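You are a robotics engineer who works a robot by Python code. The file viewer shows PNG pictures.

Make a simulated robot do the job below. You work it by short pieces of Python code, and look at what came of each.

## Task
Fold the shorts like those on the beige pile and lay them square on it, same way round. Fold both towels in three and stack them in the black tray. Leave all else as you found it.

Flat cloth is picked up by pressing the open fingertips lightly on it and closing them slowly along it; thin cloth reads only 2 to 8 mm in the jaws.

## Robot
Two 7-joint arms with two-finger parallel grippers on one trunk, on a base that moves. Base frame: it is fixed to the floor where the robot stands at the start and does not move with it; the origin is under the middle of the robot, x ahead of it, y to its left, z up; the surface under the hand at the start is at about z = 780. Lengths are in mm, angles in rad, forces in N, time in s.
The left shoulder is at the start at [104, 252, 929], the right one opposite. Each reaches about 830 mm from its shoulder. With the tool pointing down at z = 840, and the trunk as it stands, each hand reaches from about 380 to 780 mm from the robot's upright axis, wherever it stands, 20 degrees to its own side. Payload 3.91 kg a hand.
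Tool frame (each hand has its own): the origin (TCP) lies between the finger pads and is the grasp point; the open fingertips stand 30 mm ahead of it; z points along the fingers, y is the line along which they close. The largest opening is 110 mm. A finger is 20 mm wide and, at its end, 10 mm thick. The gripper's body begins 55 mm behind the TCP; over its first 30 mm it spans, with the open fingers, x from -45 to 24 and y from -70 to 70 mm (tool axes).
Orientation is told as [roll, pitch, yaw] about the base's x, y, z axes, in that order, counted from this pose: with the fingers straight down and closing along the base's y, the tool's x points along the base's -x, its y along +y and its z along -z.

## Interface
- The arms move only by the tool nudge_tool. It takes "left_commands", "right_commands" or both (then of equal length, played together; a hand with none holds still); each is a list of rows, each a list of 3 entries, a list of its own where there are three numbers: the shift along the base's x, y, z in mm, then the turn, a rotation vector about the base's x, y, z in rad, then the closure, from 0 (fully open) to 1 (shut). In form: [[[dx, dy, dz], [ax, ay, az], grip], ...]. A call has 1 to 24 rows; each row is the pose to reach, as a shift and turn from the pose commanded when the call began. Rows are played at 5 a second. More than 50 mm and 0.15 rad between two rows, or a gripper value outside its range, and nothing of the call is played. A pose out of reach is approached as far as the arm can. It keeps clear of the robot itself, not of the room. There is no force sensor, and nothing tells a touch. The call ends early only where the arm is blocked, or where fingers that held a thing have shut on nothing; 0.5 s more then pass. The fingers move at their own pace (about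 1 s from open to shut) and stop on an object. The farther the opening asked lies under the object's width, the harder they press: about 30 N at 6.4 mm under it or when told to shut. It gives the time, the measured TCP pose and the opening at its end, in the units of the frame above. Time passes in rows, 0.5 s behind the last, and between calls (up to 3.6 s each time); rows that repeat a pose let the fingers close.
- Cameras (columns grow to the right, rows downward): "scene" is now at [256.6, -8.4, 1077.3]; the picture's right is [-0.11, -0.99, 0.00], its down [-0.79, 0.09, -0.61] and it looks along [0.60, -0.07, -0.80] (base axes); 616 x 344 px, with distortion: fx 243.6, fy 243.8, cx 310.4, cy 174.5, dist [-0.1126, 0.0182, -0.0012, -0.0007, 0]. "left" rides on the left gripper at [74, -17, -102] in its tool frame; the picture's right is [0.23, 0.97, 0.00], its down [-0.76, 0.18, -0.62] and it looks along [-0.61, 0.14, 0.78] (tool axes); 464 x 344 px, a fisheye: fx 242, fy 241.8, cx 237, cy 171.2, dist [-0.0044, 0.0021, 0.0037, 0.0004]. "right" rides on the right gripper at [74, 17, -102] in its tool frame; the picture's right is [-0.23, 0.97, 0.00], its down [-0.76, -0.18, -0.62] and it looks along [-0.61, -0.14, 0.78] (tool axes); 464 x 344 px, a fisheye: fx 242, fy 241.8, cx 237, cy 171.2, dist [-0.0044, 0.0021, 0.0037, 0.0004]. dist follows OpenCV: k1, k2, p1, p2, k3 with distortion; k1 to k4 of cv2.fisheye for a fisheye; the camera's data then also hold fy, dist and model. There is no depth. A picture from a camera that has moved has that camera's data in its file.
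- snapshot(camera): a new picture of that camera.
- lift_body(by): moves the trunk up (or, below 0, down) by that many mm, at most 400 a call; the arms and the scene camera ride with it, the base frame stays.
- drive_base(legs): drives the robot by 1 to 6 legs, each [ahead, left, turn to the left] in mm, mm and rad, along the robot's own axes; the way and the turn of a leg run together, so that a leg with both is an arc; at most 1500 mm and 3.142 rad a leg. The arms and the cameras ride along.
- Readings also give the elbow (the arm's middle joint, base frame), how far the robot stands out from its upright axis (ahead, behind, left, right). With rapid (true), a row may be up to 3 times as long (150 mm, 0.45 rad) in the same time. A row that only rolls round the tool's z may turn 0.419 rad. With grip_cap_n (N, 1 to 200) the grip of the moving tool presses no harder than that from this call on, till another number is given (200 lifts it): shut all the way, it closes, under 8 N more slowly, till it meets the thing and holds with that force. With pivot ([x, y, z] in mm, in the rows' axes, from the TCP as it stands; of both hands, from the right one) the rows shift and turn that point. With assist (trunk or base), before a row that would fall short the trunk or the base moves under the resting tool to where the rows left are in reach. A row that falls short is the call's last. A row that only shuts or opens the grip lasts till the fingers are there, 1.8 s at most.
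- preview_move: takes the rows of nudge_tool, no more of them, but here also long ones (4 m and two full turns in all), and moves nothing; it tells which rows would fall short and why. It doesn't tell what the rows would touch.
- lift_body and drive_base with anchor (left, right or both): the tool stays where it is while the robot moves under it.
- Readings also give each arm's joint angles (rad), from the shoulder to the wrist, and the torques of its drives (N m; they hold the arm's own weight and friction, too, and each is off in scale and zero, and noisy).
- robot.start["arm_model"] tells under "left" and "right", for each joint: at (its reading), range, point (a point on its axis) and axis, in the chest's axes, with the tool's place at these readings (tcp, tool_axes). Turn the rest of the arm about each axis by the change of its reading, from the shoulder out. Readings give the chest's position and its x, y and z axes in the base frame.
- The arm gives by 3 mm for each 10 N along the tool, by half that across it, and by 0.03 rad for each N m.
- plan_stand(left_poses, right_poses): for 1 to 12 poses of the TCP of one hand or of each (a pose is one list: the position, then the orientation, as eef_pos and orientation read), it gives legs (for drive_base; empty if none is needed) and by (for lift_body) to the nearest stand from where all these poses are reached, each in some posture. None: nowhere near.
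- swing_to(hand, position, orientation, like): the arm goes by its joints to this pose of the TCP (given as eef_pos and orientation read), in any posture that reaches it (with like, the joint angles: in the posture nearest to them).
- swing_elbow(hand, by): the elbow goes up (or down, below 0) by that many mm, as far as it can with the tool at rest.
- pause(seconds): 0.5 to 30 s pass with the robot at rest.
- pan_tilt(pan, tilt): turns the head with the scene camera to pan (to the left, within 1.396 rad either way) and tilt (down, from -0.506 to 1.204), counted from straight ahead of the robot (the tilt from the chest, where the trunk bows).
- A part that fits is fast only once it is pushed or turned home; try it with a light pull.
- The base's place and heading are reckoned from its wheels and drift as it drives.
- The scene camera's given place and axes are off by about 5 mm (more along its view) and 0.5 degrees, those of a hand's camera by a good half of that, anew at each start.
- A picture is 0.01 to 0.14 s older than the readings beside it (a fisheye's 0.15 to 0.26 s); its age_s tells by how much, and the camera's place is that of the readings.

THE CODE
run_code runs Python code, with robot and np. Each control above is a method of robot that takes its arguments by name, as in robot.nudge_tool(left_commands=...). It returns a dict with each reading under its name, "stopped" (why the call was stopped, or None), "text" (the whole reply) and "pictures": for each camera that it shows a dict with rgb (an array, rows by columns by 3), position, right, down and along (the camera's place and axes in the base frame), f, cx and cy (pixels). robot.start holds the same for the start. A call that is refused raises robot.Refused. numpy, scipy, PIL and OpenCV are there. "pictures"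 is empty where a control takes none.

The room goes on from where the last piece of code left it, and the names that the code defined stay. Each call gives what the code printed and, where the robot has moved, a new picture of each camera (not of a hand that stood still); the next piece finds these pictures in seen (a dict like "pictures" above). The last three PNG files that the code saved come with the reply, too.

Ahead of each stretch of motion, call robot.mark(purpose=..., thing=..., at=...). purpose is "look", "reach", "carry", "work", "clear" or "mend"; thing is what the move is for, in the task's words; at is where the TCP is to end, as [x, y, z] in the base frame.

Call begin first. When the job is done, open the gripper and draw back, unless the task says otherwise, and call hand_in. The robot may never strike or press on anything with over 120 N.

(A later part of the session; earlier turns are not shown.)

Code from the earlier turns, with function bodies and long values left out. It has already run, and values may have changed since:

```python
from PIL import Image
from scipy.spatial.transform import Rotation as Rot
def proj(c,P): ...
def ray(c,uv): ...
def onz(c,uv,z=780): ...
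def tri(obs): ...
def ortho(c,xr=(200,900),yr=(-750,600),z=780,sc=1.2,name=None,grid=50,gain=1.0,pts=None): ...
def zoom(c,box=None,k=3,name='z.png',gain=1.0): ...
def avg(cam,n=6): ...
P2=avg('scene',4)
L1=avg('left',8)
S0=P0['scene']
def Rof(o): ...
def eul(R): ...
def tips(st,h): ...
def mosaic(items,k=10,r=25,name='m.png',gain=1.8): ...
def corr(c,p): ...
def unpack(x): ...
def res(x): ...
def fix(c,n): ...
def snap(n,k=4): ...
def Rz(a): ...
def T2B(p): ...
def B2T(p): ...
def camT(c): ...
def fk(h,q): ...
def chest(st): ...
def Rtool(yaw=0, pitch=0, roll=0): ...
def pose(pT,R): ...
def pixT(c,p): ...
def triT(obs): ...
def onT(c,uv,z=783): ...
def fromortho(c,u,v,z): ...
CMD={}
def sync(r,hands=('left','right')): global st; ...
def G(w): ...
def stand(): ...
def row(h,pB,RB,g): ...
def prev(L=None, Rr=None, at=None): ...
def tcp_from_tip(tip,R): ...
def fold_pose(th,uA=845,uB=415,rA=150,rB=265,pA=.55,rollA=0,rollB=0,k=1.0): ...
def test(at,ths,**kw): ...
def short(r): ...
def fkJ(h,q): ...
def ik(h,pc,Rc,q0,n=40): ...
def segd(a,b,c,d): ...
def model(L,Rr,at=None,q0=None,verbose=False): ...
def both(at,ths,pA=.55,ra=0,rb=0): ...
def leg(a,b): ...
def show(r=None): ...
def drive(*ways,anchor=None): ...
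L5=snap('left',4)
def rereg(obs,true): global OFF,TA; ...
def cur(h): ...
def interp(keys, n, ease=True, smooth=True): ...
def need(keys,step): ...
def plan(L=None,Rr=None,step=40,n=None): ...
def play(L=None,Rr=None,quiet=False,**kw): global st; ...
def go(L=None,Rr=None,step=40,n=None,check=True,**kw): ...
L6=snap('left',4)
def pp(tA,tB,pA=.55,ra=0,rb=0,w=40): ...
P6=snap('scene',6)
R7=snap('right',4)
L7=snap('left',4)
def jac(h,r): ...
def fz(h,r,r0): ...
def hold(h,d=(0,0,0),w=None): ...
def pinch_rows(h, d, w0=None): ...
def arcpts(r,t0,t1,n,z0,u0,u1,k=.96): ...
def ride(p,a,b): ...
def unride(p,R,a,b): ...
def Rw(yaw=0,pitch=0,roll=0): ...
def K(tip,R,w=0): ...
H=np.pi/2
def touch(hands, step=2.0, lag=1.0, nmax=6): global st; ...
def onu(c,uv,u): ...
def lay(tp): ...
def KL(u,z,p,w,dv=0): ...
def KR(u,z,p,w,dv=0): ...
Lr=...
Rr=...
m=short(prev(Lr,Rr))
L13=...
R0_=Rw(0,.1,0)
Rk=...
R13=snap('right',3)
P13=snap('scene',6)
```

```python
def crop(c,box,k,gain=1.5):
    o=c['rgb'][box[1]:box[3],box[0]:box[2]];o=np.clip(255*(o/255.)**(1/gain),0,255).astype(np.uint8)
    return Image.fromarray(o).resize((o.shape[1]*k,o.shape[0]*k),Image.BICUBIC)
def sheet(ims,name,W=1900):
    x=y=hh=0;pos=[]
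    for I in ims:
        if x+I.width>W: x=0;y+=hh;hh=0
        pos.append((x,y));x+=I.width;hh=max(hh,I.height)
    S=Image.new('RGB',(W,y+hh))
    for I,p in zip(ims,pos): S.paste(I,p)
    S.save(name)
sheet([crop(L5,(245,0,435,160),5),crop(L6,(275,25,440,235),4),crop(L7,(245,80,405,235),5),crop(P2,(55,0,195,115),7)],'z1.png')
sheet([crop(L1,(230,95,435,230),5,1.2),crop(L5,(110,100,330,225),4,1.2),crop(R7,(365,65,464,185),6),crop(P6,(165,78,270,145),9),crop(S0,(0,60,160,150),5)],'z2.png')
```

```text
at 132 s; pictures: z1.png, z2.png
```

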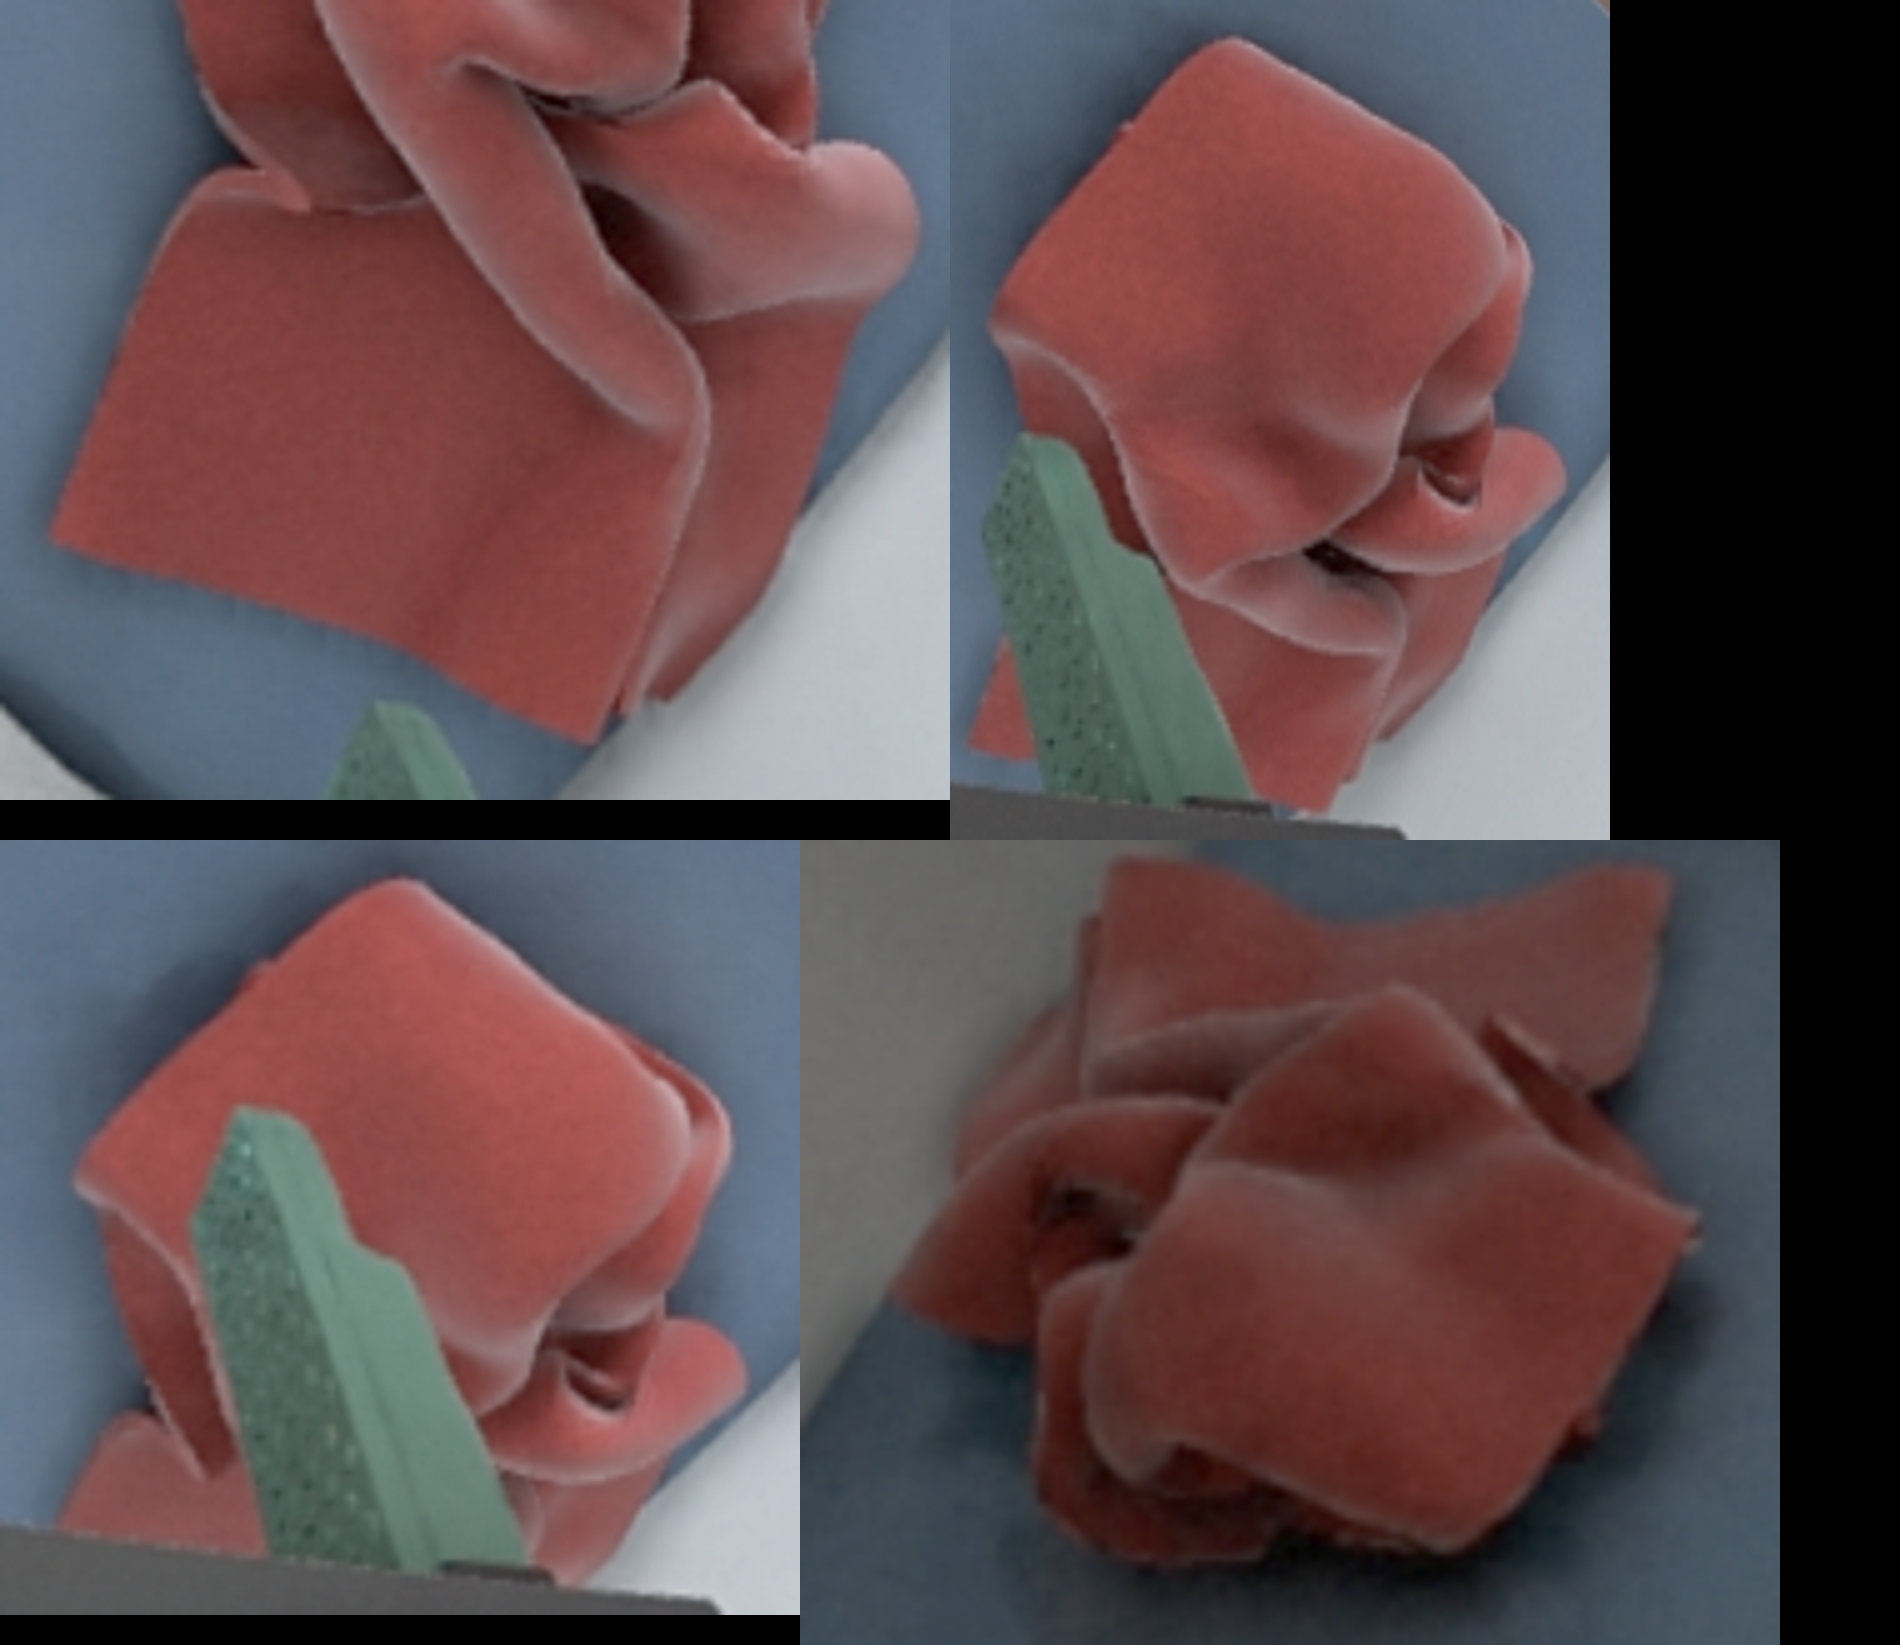

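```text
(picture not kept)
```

```python
robot.mark(purpose="reach",thing="red towel",at=list(T2B([422,-98,942])))
r=drive((40,-215,0.0))
P14=snap('scene',6);ortho(camT(P14),xr=(320,950),yr=(-900,480),z=783,name='o2.png',gain=1.4,sc=1.35);
```

```text
[[51.4449651579812, 472.0963251066148, -0.00537622845633573]]
left T [ 426.3 -110.5  941.6] cmd [ 426.3 -110.5  941.6] z [ 0.2  -0.01 -0.98] w 35.5 elbow [ 403.  196. 1099.] tq [16.35, 0.93, 6.71, 0.87, 0.0, -0.03, -0.07] q [2.012, 0.625, -1.45, 2.332, 1.395, -1.688, 0.11]
right T [ 448.1 -375.8  945.3] cmd [ 448.1 -375.8  945.3] z [ 0.1   0.   -0.99] w 30.4 elbow [ 367. -675. 1188.] tq [15.01, -0.58, 7.27, -1.49, 0.06, 0.08, -0.04] q [2.384, 0.717, -1.838, 2.236, -1.524, 1.37, -1.644]
stand [  48.004 -220.232   -0.008] stopped None t 136.6 chest z 1122.1
at 137 s; pictures: scene, right, left, o2.png
```

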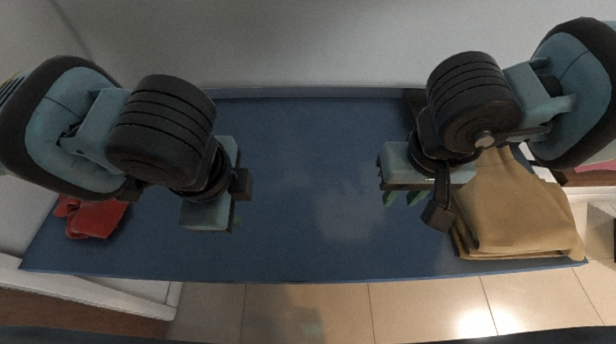

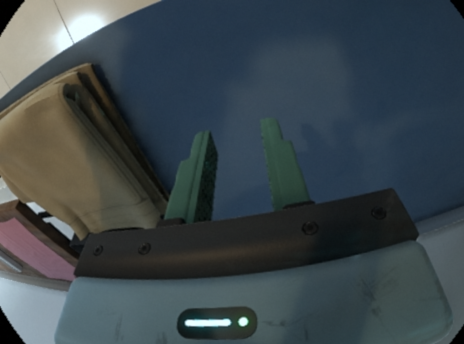

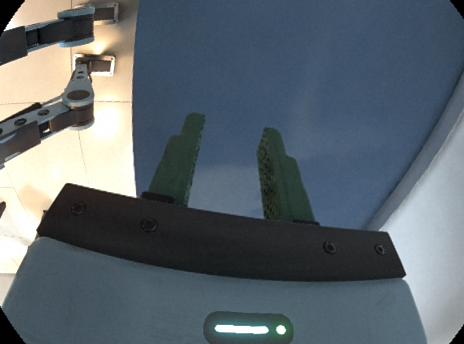

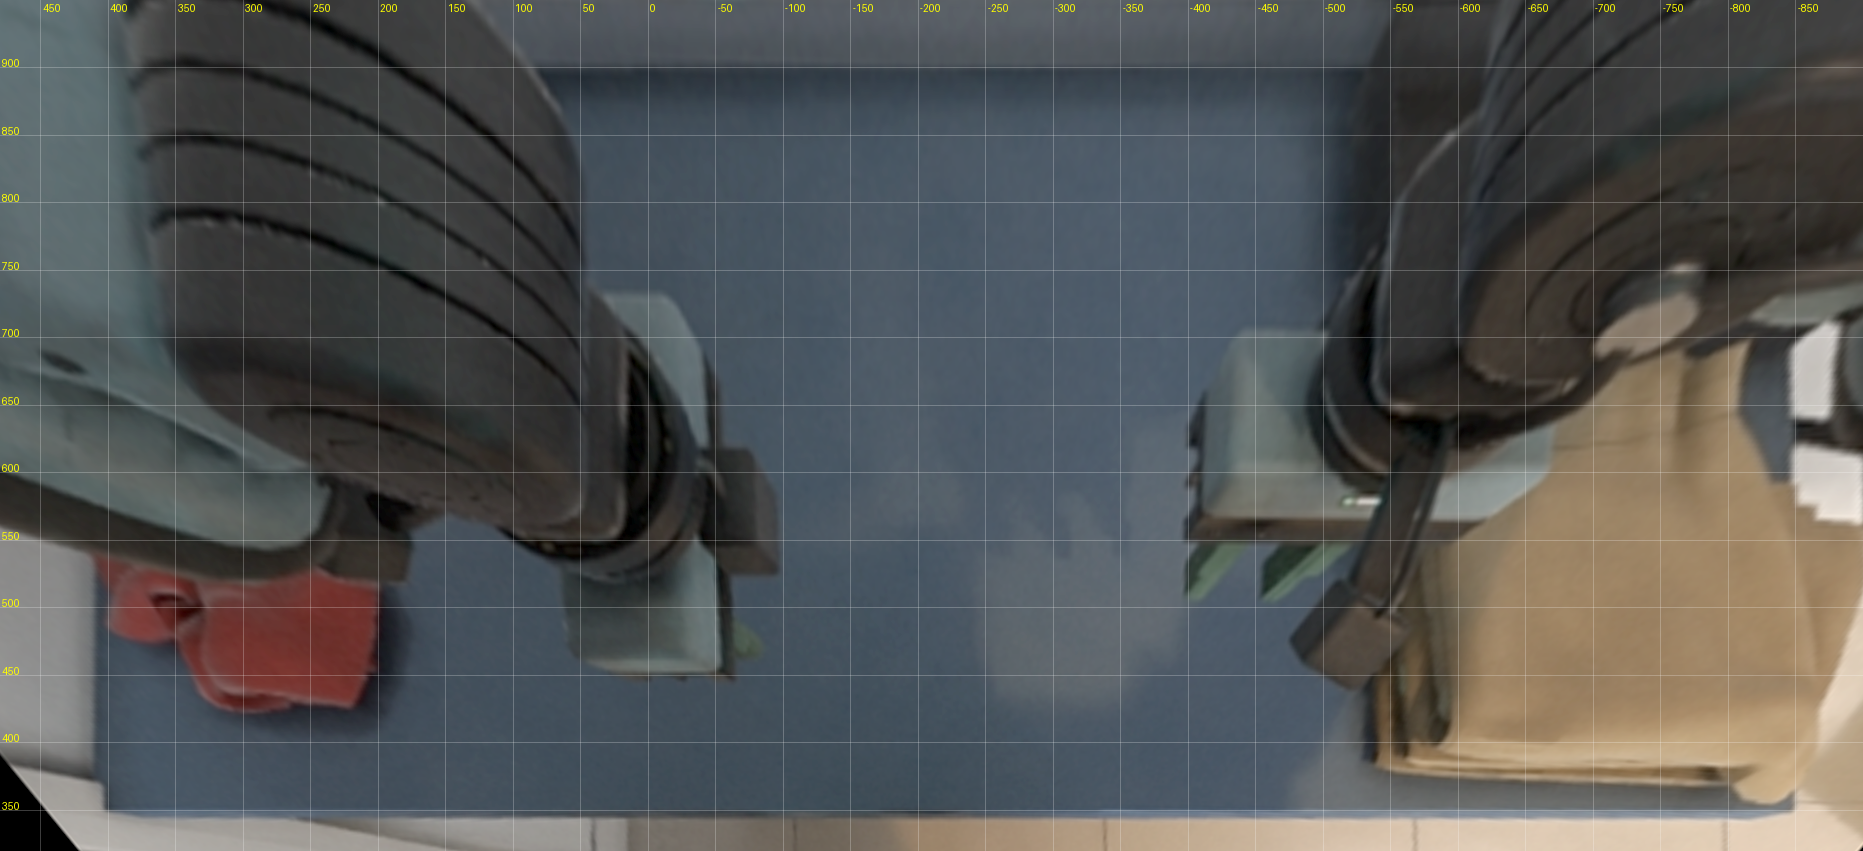

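```python
RC=Rw(.96,0,0)
dg=np.array([-.82,.57,0]);C1=np.array([652,245,0.])
tip=C1+dg*19
robot.mark(purpose="reach",thing="red towel",at=list(T2B(tip+[0,0,810])))
Lk=[K([570,-20,900],Rw(-.6,.15),46),K([630,180,880],Rw(.5,.05),50),K(tip+[0,0,825],RC,50)]
l,_=plan(Lk,None,step=44);o=model(l,[cur('right')]*len(l))[0];print(len(l),o)
if max(x[3] for x in o)<305: r=go(Lk,None,step=44)
La=snap('left',4);ortho(camT(La),xr=(540,740),yr=(140,400),z=780,name='o1.png',gain=1.3,sc=4,grid=20);
```

```text
23 [(269, 0, 1, 201), (274, 0, 1, 205), (280, 1, 1, 209), (288, 0, 1, 213), (298, 0, 1, 218), (312, 0, 1, 222), (327, 0, 1, 227), (345, 0, 1, 232), (364, 0, 1, 237), (384, 0, 1, 243), (407, 0, 1, 249), (433, 0, 1, 256), (461, 0, 1, 263), (490, 0, 1, 270), (504, 0, 1, 275), (504, 0, 1, 279), (504, 0, 1, 282), (504, 0, 1, 284), (504, 0, 1, 285), (504, 0, 1, 285), (504, 0, 1, 284), (504, 1, 1, 283), (504, 0, 1, 281)]
left T [636.3 254.1 855.8] cmd [636.4 255.8 855. ] z [-0. -0. -1.] w 50.3 elbow [ 329.  279. 1064.] tq [18.84, 4.31, 6.64, 1.82, 0.21, 0.11, -0.06] q [1.817, 0.948, -1.342, 1.127, 1.429, -1.525, 1.133]
right T [ 447.6 -377.2  945.1] cmd [ 448.1 -375.8  945.3] z [ 0.1   0.   -0.99] w 30.4 elbow [ 367. -675. 1188.] tq [15.32, -1.13, 7.02, -1.47, 0.06, 0.06, -0.08] q [2.384, 0.717, -1.838, 2.236, -1.525, 1.37, -1.644]
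stand [  47.949 -220.527   -0.008] stopped None t 141.6 chest z 1122.2
at 142 s; pictures: scene, left, o1.png
```

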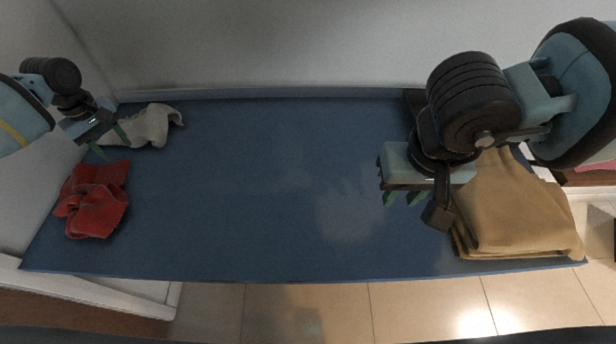

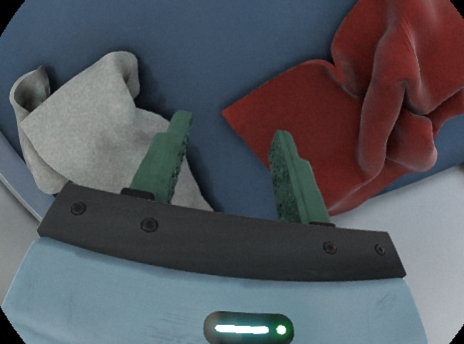

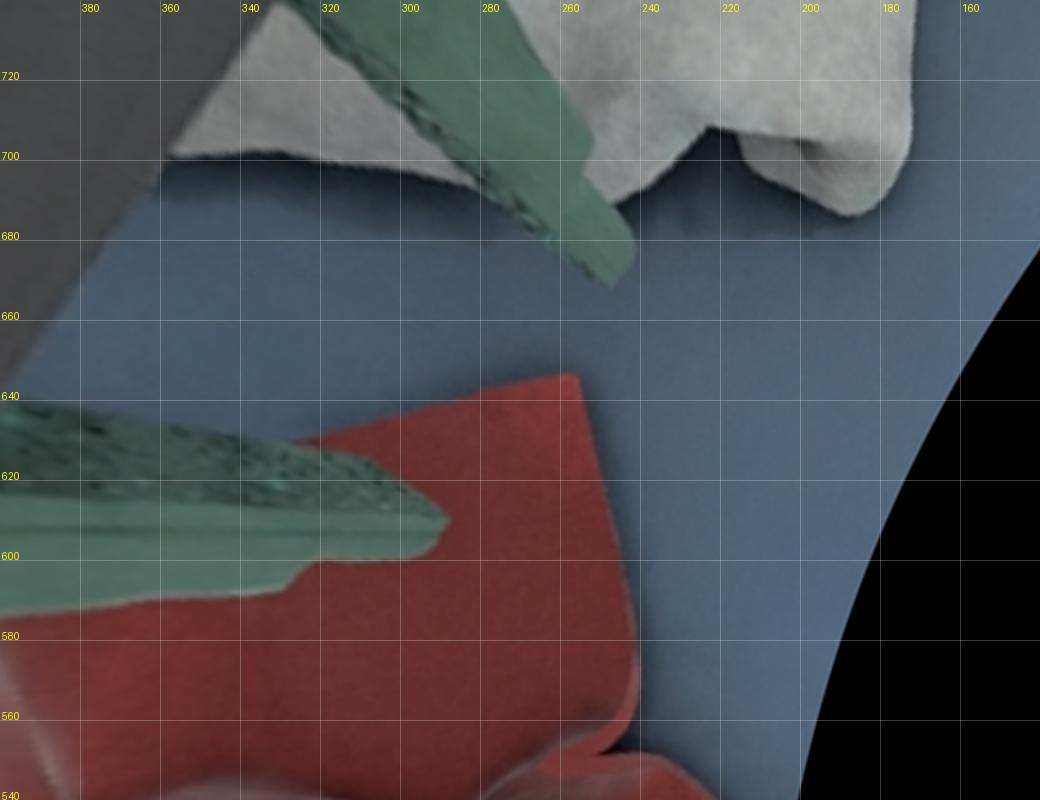

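```python
def Rtilt(R,a): return R@Rot.from_euler('x',a).as_matrix()
def sweep(h,c0,R,w0,outer,dh,amax=.12):
    # c0: tip centre at the start (commanded height); outer: -1/+1, the tool-y side of the finger on the table; the other finger stays put
    d=-outer*R[:,1].copy();d[2]=0;d/=np.linalg.norm(d)
    ws=np.linspace(w0,17,int(round((w0-17)/5.5))+1)[1:]
    rows=[K(c0+d*(w0-w)/2,Rtilt(R,outer*min(amax,dh/(w+10))),w) for w in ws]
    return rows+[K(c0+d*(w0-6)/2,Rtilt(R,outer*min(amax,dh/25)),0)]*3
def tipof(h):
    p,R,w=cur(h);return p+30*R[:,2]
c0=np.array([647,256,0.])+dg*19
Rp=Rtilt(RC,-2/58)
r=go([K(c0+[0,0,800],Rp,48),K(c0+[0,0,778],Rp,48)],None,step=16,quiet=True)
touch(['left'],step=1.5,lag=2.3,nmax=5)
La=snap('left',2);zoom(La,(130,40,350,200),k=5,name='z1.png',gain=1.5)
```

```text
{'left': (np.float64(808.0), np.float64(1.0))}
{'left': (np.float64(806.5), np.float64(1.4))}
{'left': (np.float64(805.0), np.float64(2.8))}
at 143 s; pictures: scene, left, z1.png
```

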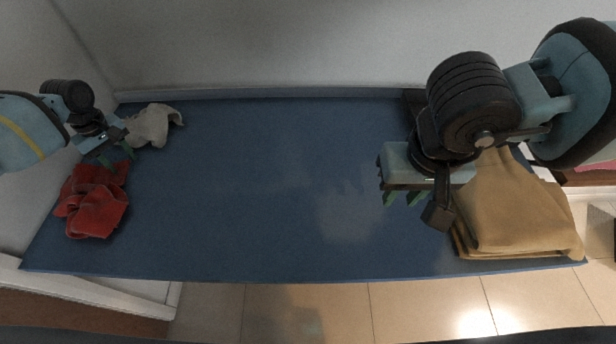

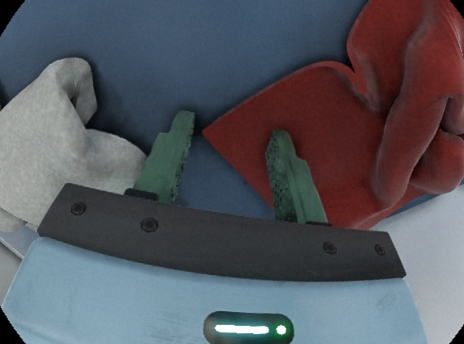

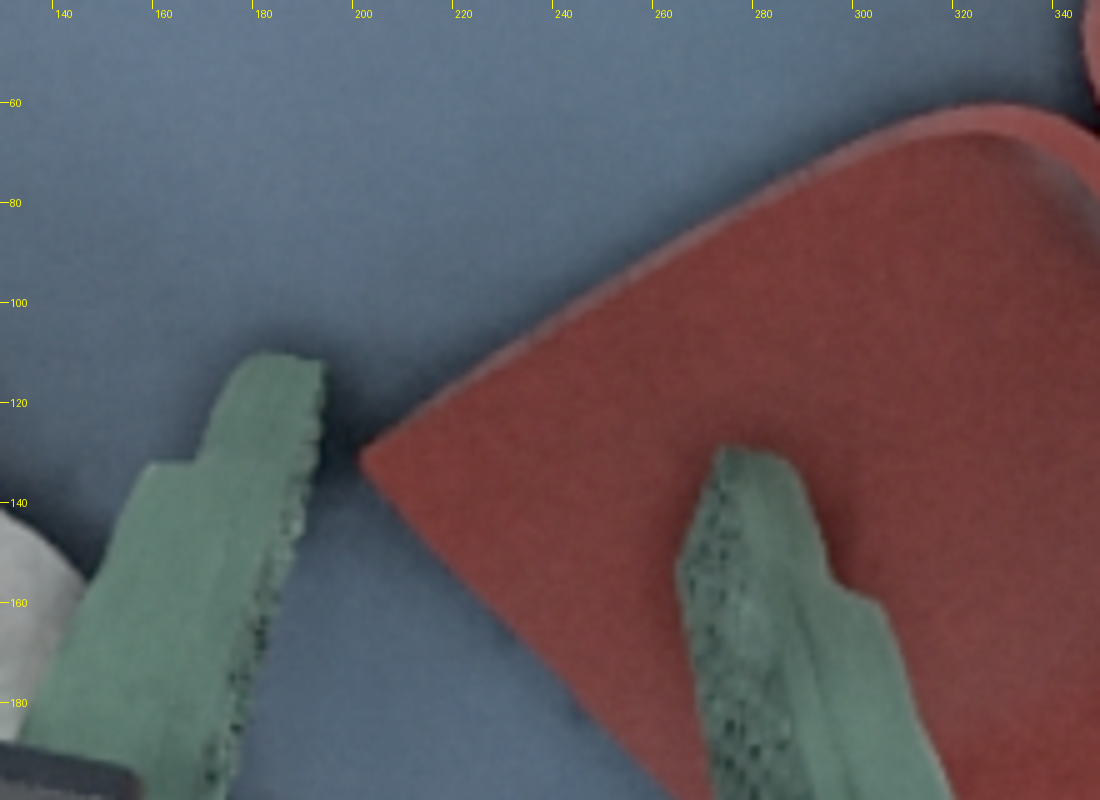

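```python
robot.mark(purpose="work",thing="red towel",at=list(T2B(cur('left')[0]+dg*21)))
r=play(sweep('left',tipof('left'),RC,48,-1,2.0),None)
La=snap('left',2);zoom(La,(130,40,350,220),k=5,name='z1.png',gain=1.5)
```

```text
left T [616.6 275.2 808.1] cmd [616.2 277.5 804.9] z [-0.06  0.05 -1.  ] w 6.0 elbow [ 324.  279. 1046.] tq [15.87, 5.8, 4.85, 1.45, 0.15, -0.24, -0.06] q [1.733, 0.949, -1.354, 1.093, 1.386, -1.492, 1.103]
right T [ 447.3 -377.5  945.1] cmd [ 448.1 -375.8  945.3] z [ 0.1   0.   -0.99] w 30.4 elbow [ 367. -675. 1188.] tq [15.34, -0.83, 7.04, -1.44, 0.02, 0.06, -0.05] q [2.384, 0.717, -1.838, 2.236, -1.525, 1.37, -1.644]
stand [  47.949 -220.527   -0.008] stopped None t 145.3 chest z 1122.2
at 145 s; pictures: scene, left, z1.png
```

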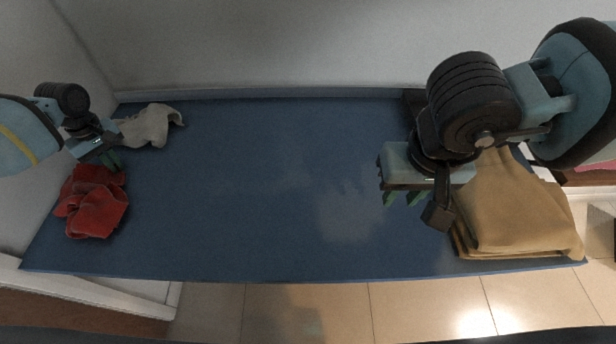

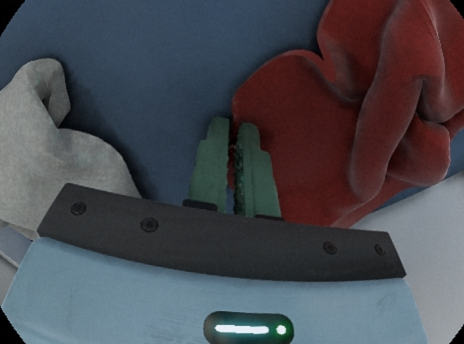

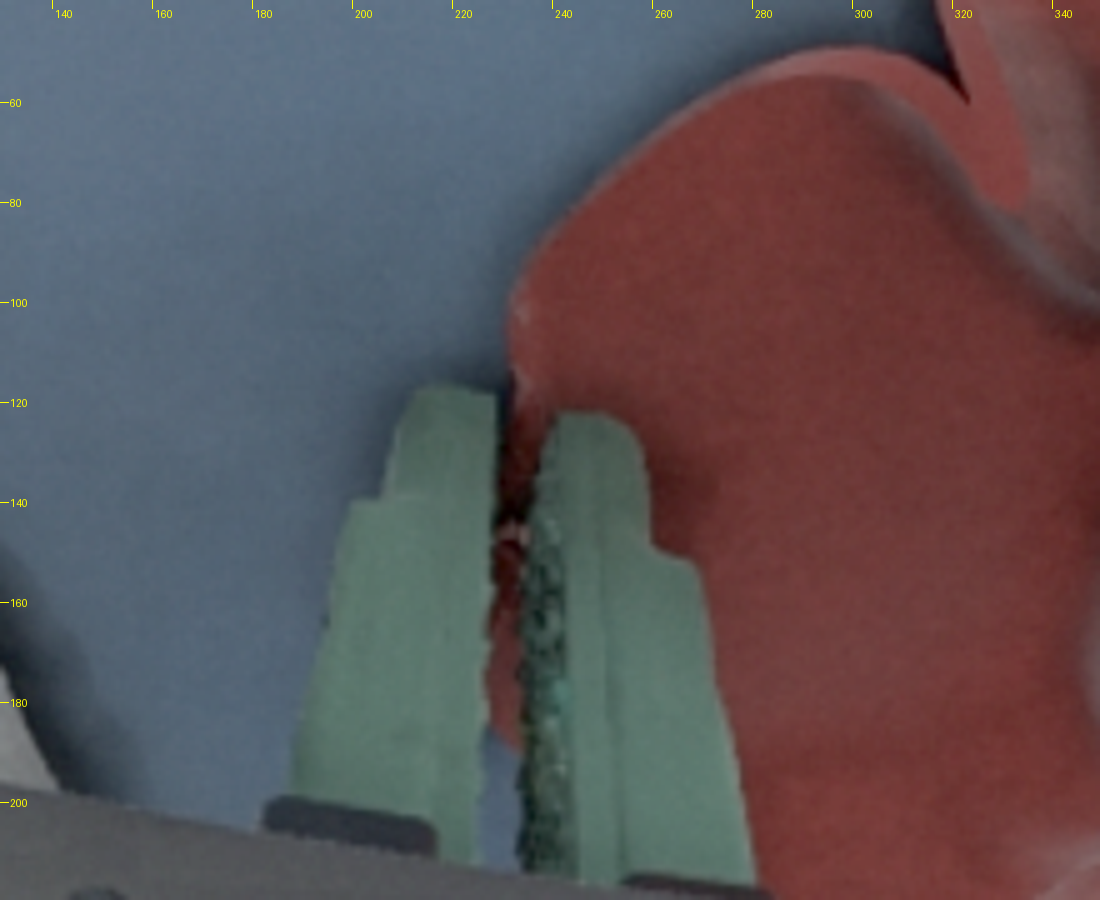

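```python
Lk=[K([612,268,870],Rw(.8,0,0)),K([610,170,1040],Rw(0,.15,-.15)),K([620,20,1190],Rw(-1.0,.3,-.45)),K([630,-80,1250],Rw(-H,.3,-.7))]
l,_=plan(Lk,None,step=42);o=model(l,[cur('right')]*len(l))[0];print(len(l),o)
robot.mark(purpose="carry",thing="red towel",at=list(T2B(Lk[-1][0])))
if max(x[3] for x in o)<305: r=go(Lk,None,step=42)
P15=snap('scene',3);zoom(P15,(120,0,420,260),k=4,name='z1.png',gain=1.7)
```

```text
25 [(504, 0, 0, 285), (504, 0, 0, 290), (504, 0, 0, 295), (504, 0, 0, 299), (504, 0, 0, 303), (504, 0, 0, 305), (504, 0, 0, 307), (504, 0, 0, 306), (504, 0, 0, 305), (504, 0, 0, 301), (504, 0, 0, 297), (504, 0, 0, 293), (504, 0, 0, 288), (504, 0, 0, 282), (504, 0, 0, 275), (494, 0, 0, 267), (478, 0, 0, 258), (464, 0, 0, 249), (450, 0, 0, 239), (438, 0, 0, 231), (426, 1, 0, 223), (416, 0, 0, 214), (407, 0, 0, 205), (399, 0, 0, 197), (393, 0, 0, 190)]
at 145 s; pictures: z1.png
```

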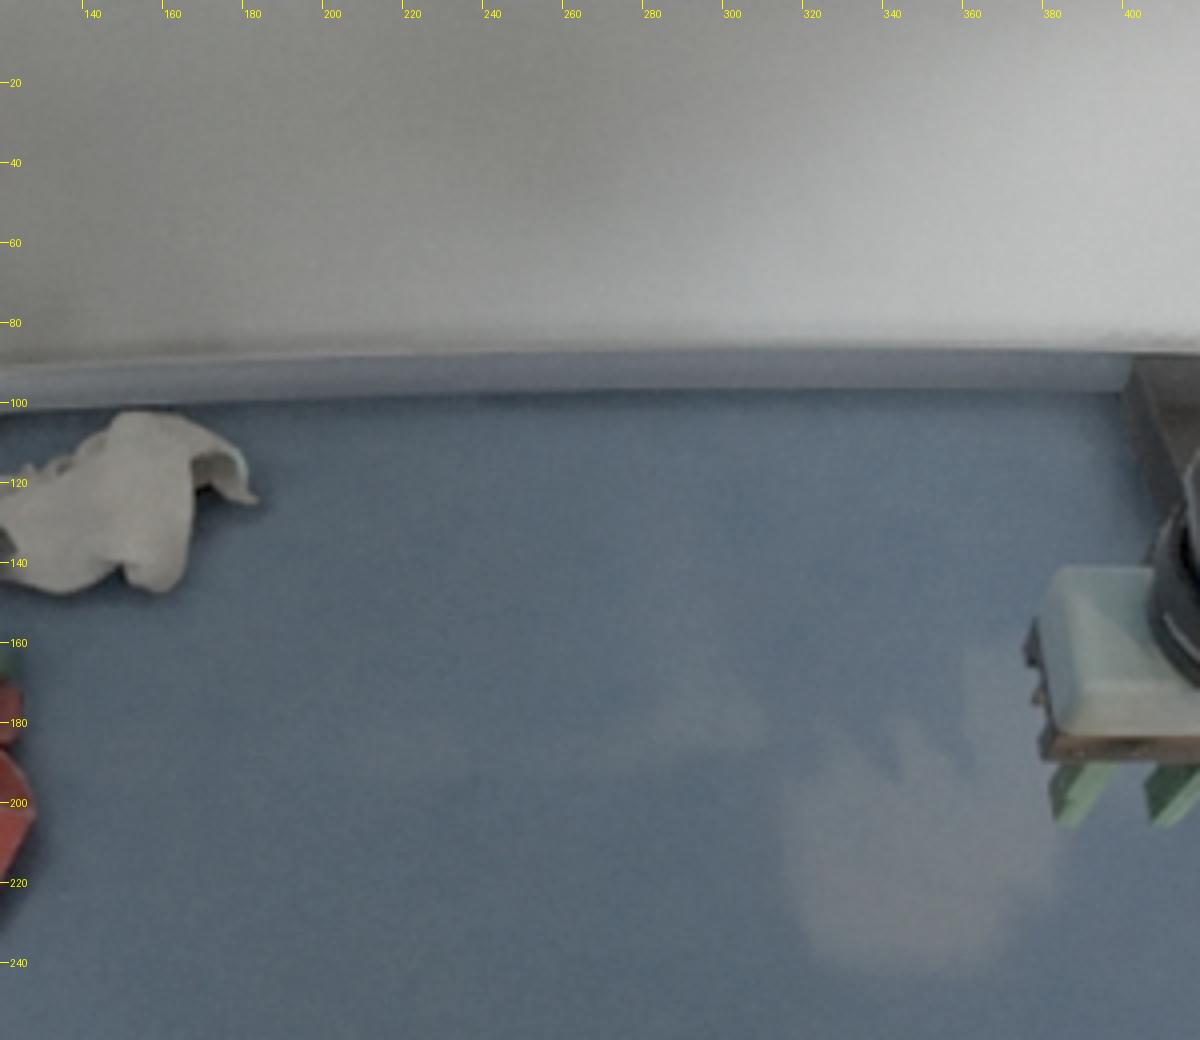

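```python
Lk=[K([618,255,850],Rw(.8,0,0.05)),K([622,130,1010],Rw(0,.05,0)),K([628,-10,1170],Rw(-1.0,.25,-.35)),K([630,-80,1250],Rw(-H,.3,-.7))]
l,_=plan(Lk,None,step=44);o=model(l,[cur('right')]*len(l))[0];print(len(l),max(x[3] for x in o))
if max(x[3] for x in o)<300: r=go(Lk,None,step=44)
P15=snap('scene',3);zoom(P15,(120,0,420,260),k=4,name='z1.png',gain=1.7)
```

```text
24 293
left T [ 621.   -62.8 1272.2] cmd [ 621.1  -61.5 1271.9] z [ 0.29 -0.62 -0.73] w 2.7 elbow [ 397.  189. 1189.] tq [20.76, -0.13, 6.43, 0.75, 0.44, 0.65, -0.2] q [2.295, 0.583, -0.904, 1.321, 1.785, -1.642, -0.555]
right T [ 447.6 -377.1  945.1] cmd [ 448.1 -375.8  945.3] z [ 0.1   0.   -0.99] w 30.4 elbow [ 366. -676. 1185.] tq [15.25, -0.76, 6.96, -1.46, 0.02, 0.06, -0.07] q [2.396, 0.719, -1.831, 2.238, -1.515, 1.377, -1.646]
stand [  47.949 -220.527   -0.008] stopped None t 150.6 chest z 1118.4
at 151 s; pictures: scene, left, z1.png
```

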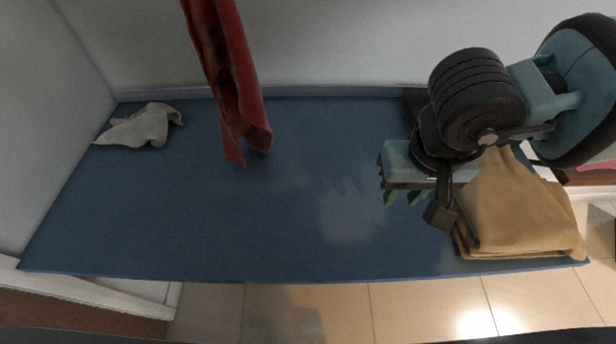

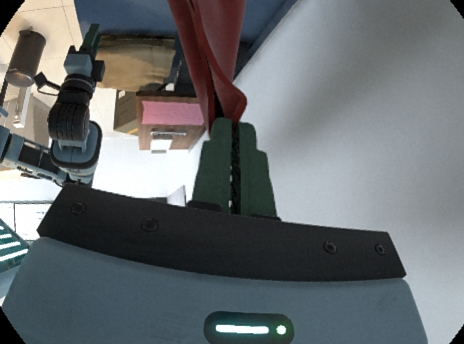

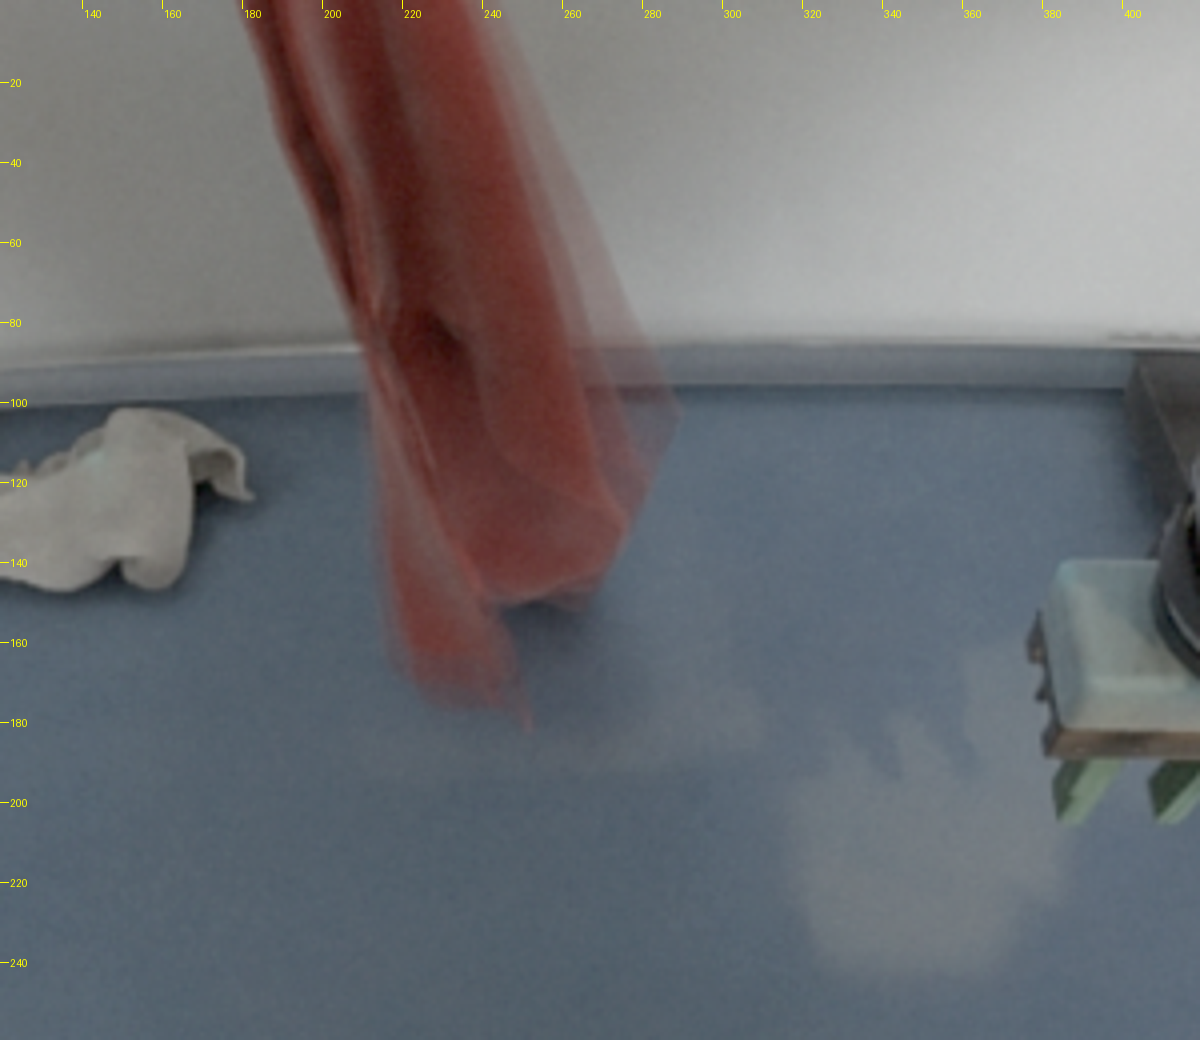

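```python
robot.mark(purpose="look",thing="red towel",at=list(CMD['left'][0]))
st=robot.pan_tilt(pan=0.0,tilt=0.62)
P15=snap('scene',3);L15=snap('left',2);R15=snap('right',2)
zoom(P15,(140,0,340,280),k=5,name='z1.png',gain=1.9);zoom(L15,(140,0,300,160),k=5,name='z2.png',gain=1.6);zoom(R15,None,k=2,name='z3.png',gain=1.6);print(st['left_gripper_width'])
```

```text
2.7
at 154 s; pictures: scene, z1.png, z2.png, z3.png
```

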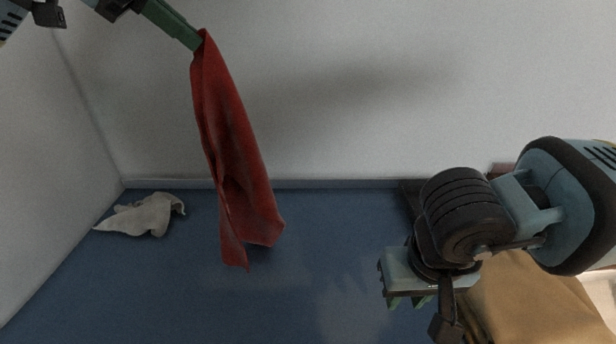

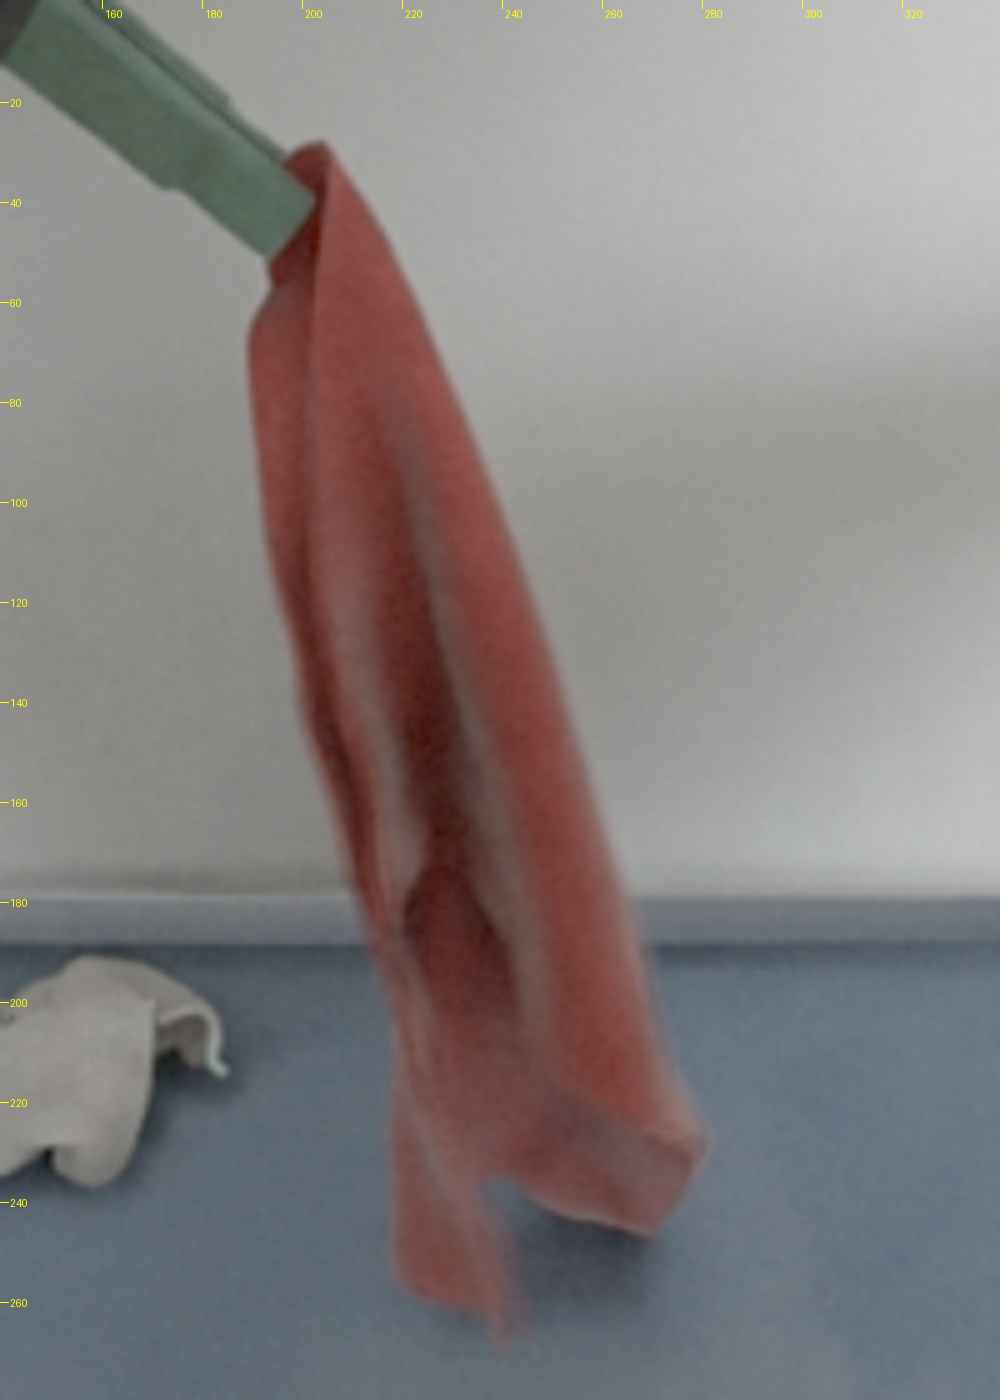

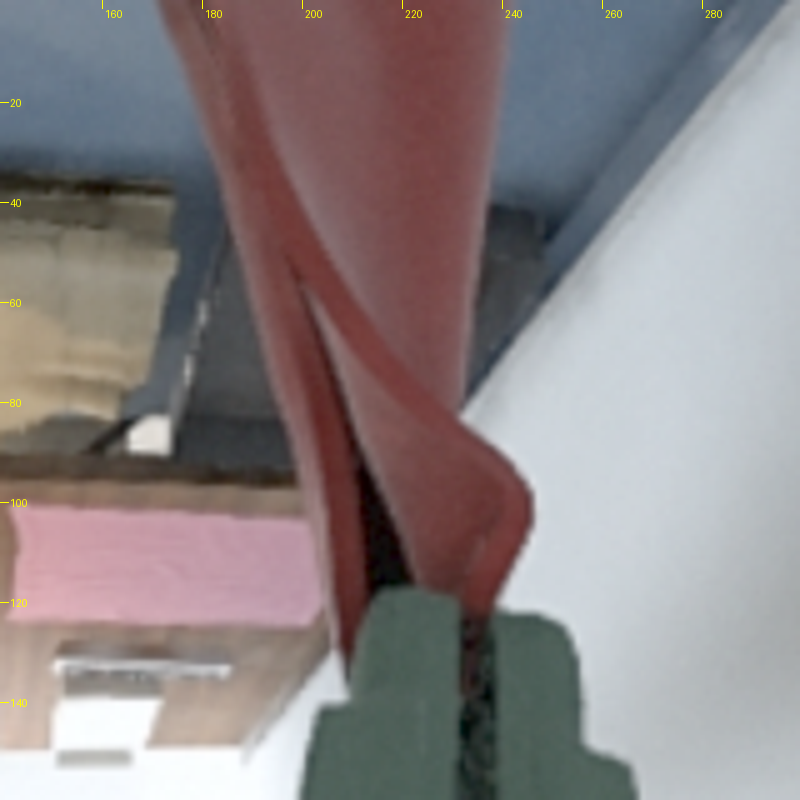

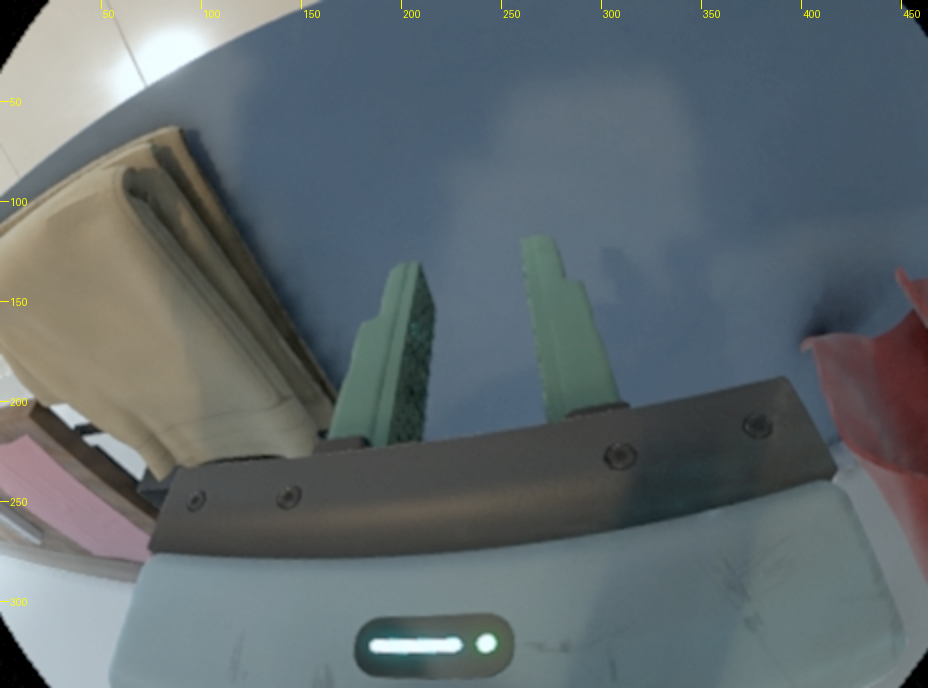

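```python
P15=snap('scene',6);R15=snap('right',2)
zoom(P15,(185,110,295,280),k=8,name='z1.png',gain=2.0);zoom(R15,(370,110,464,300),k=6,name='z3.png',gain=1.6)
print(robot.snapshot(camera='scene')['text'][:300])
```

```text
taken
at 154 s; pictures: z1.png, z3.png
```

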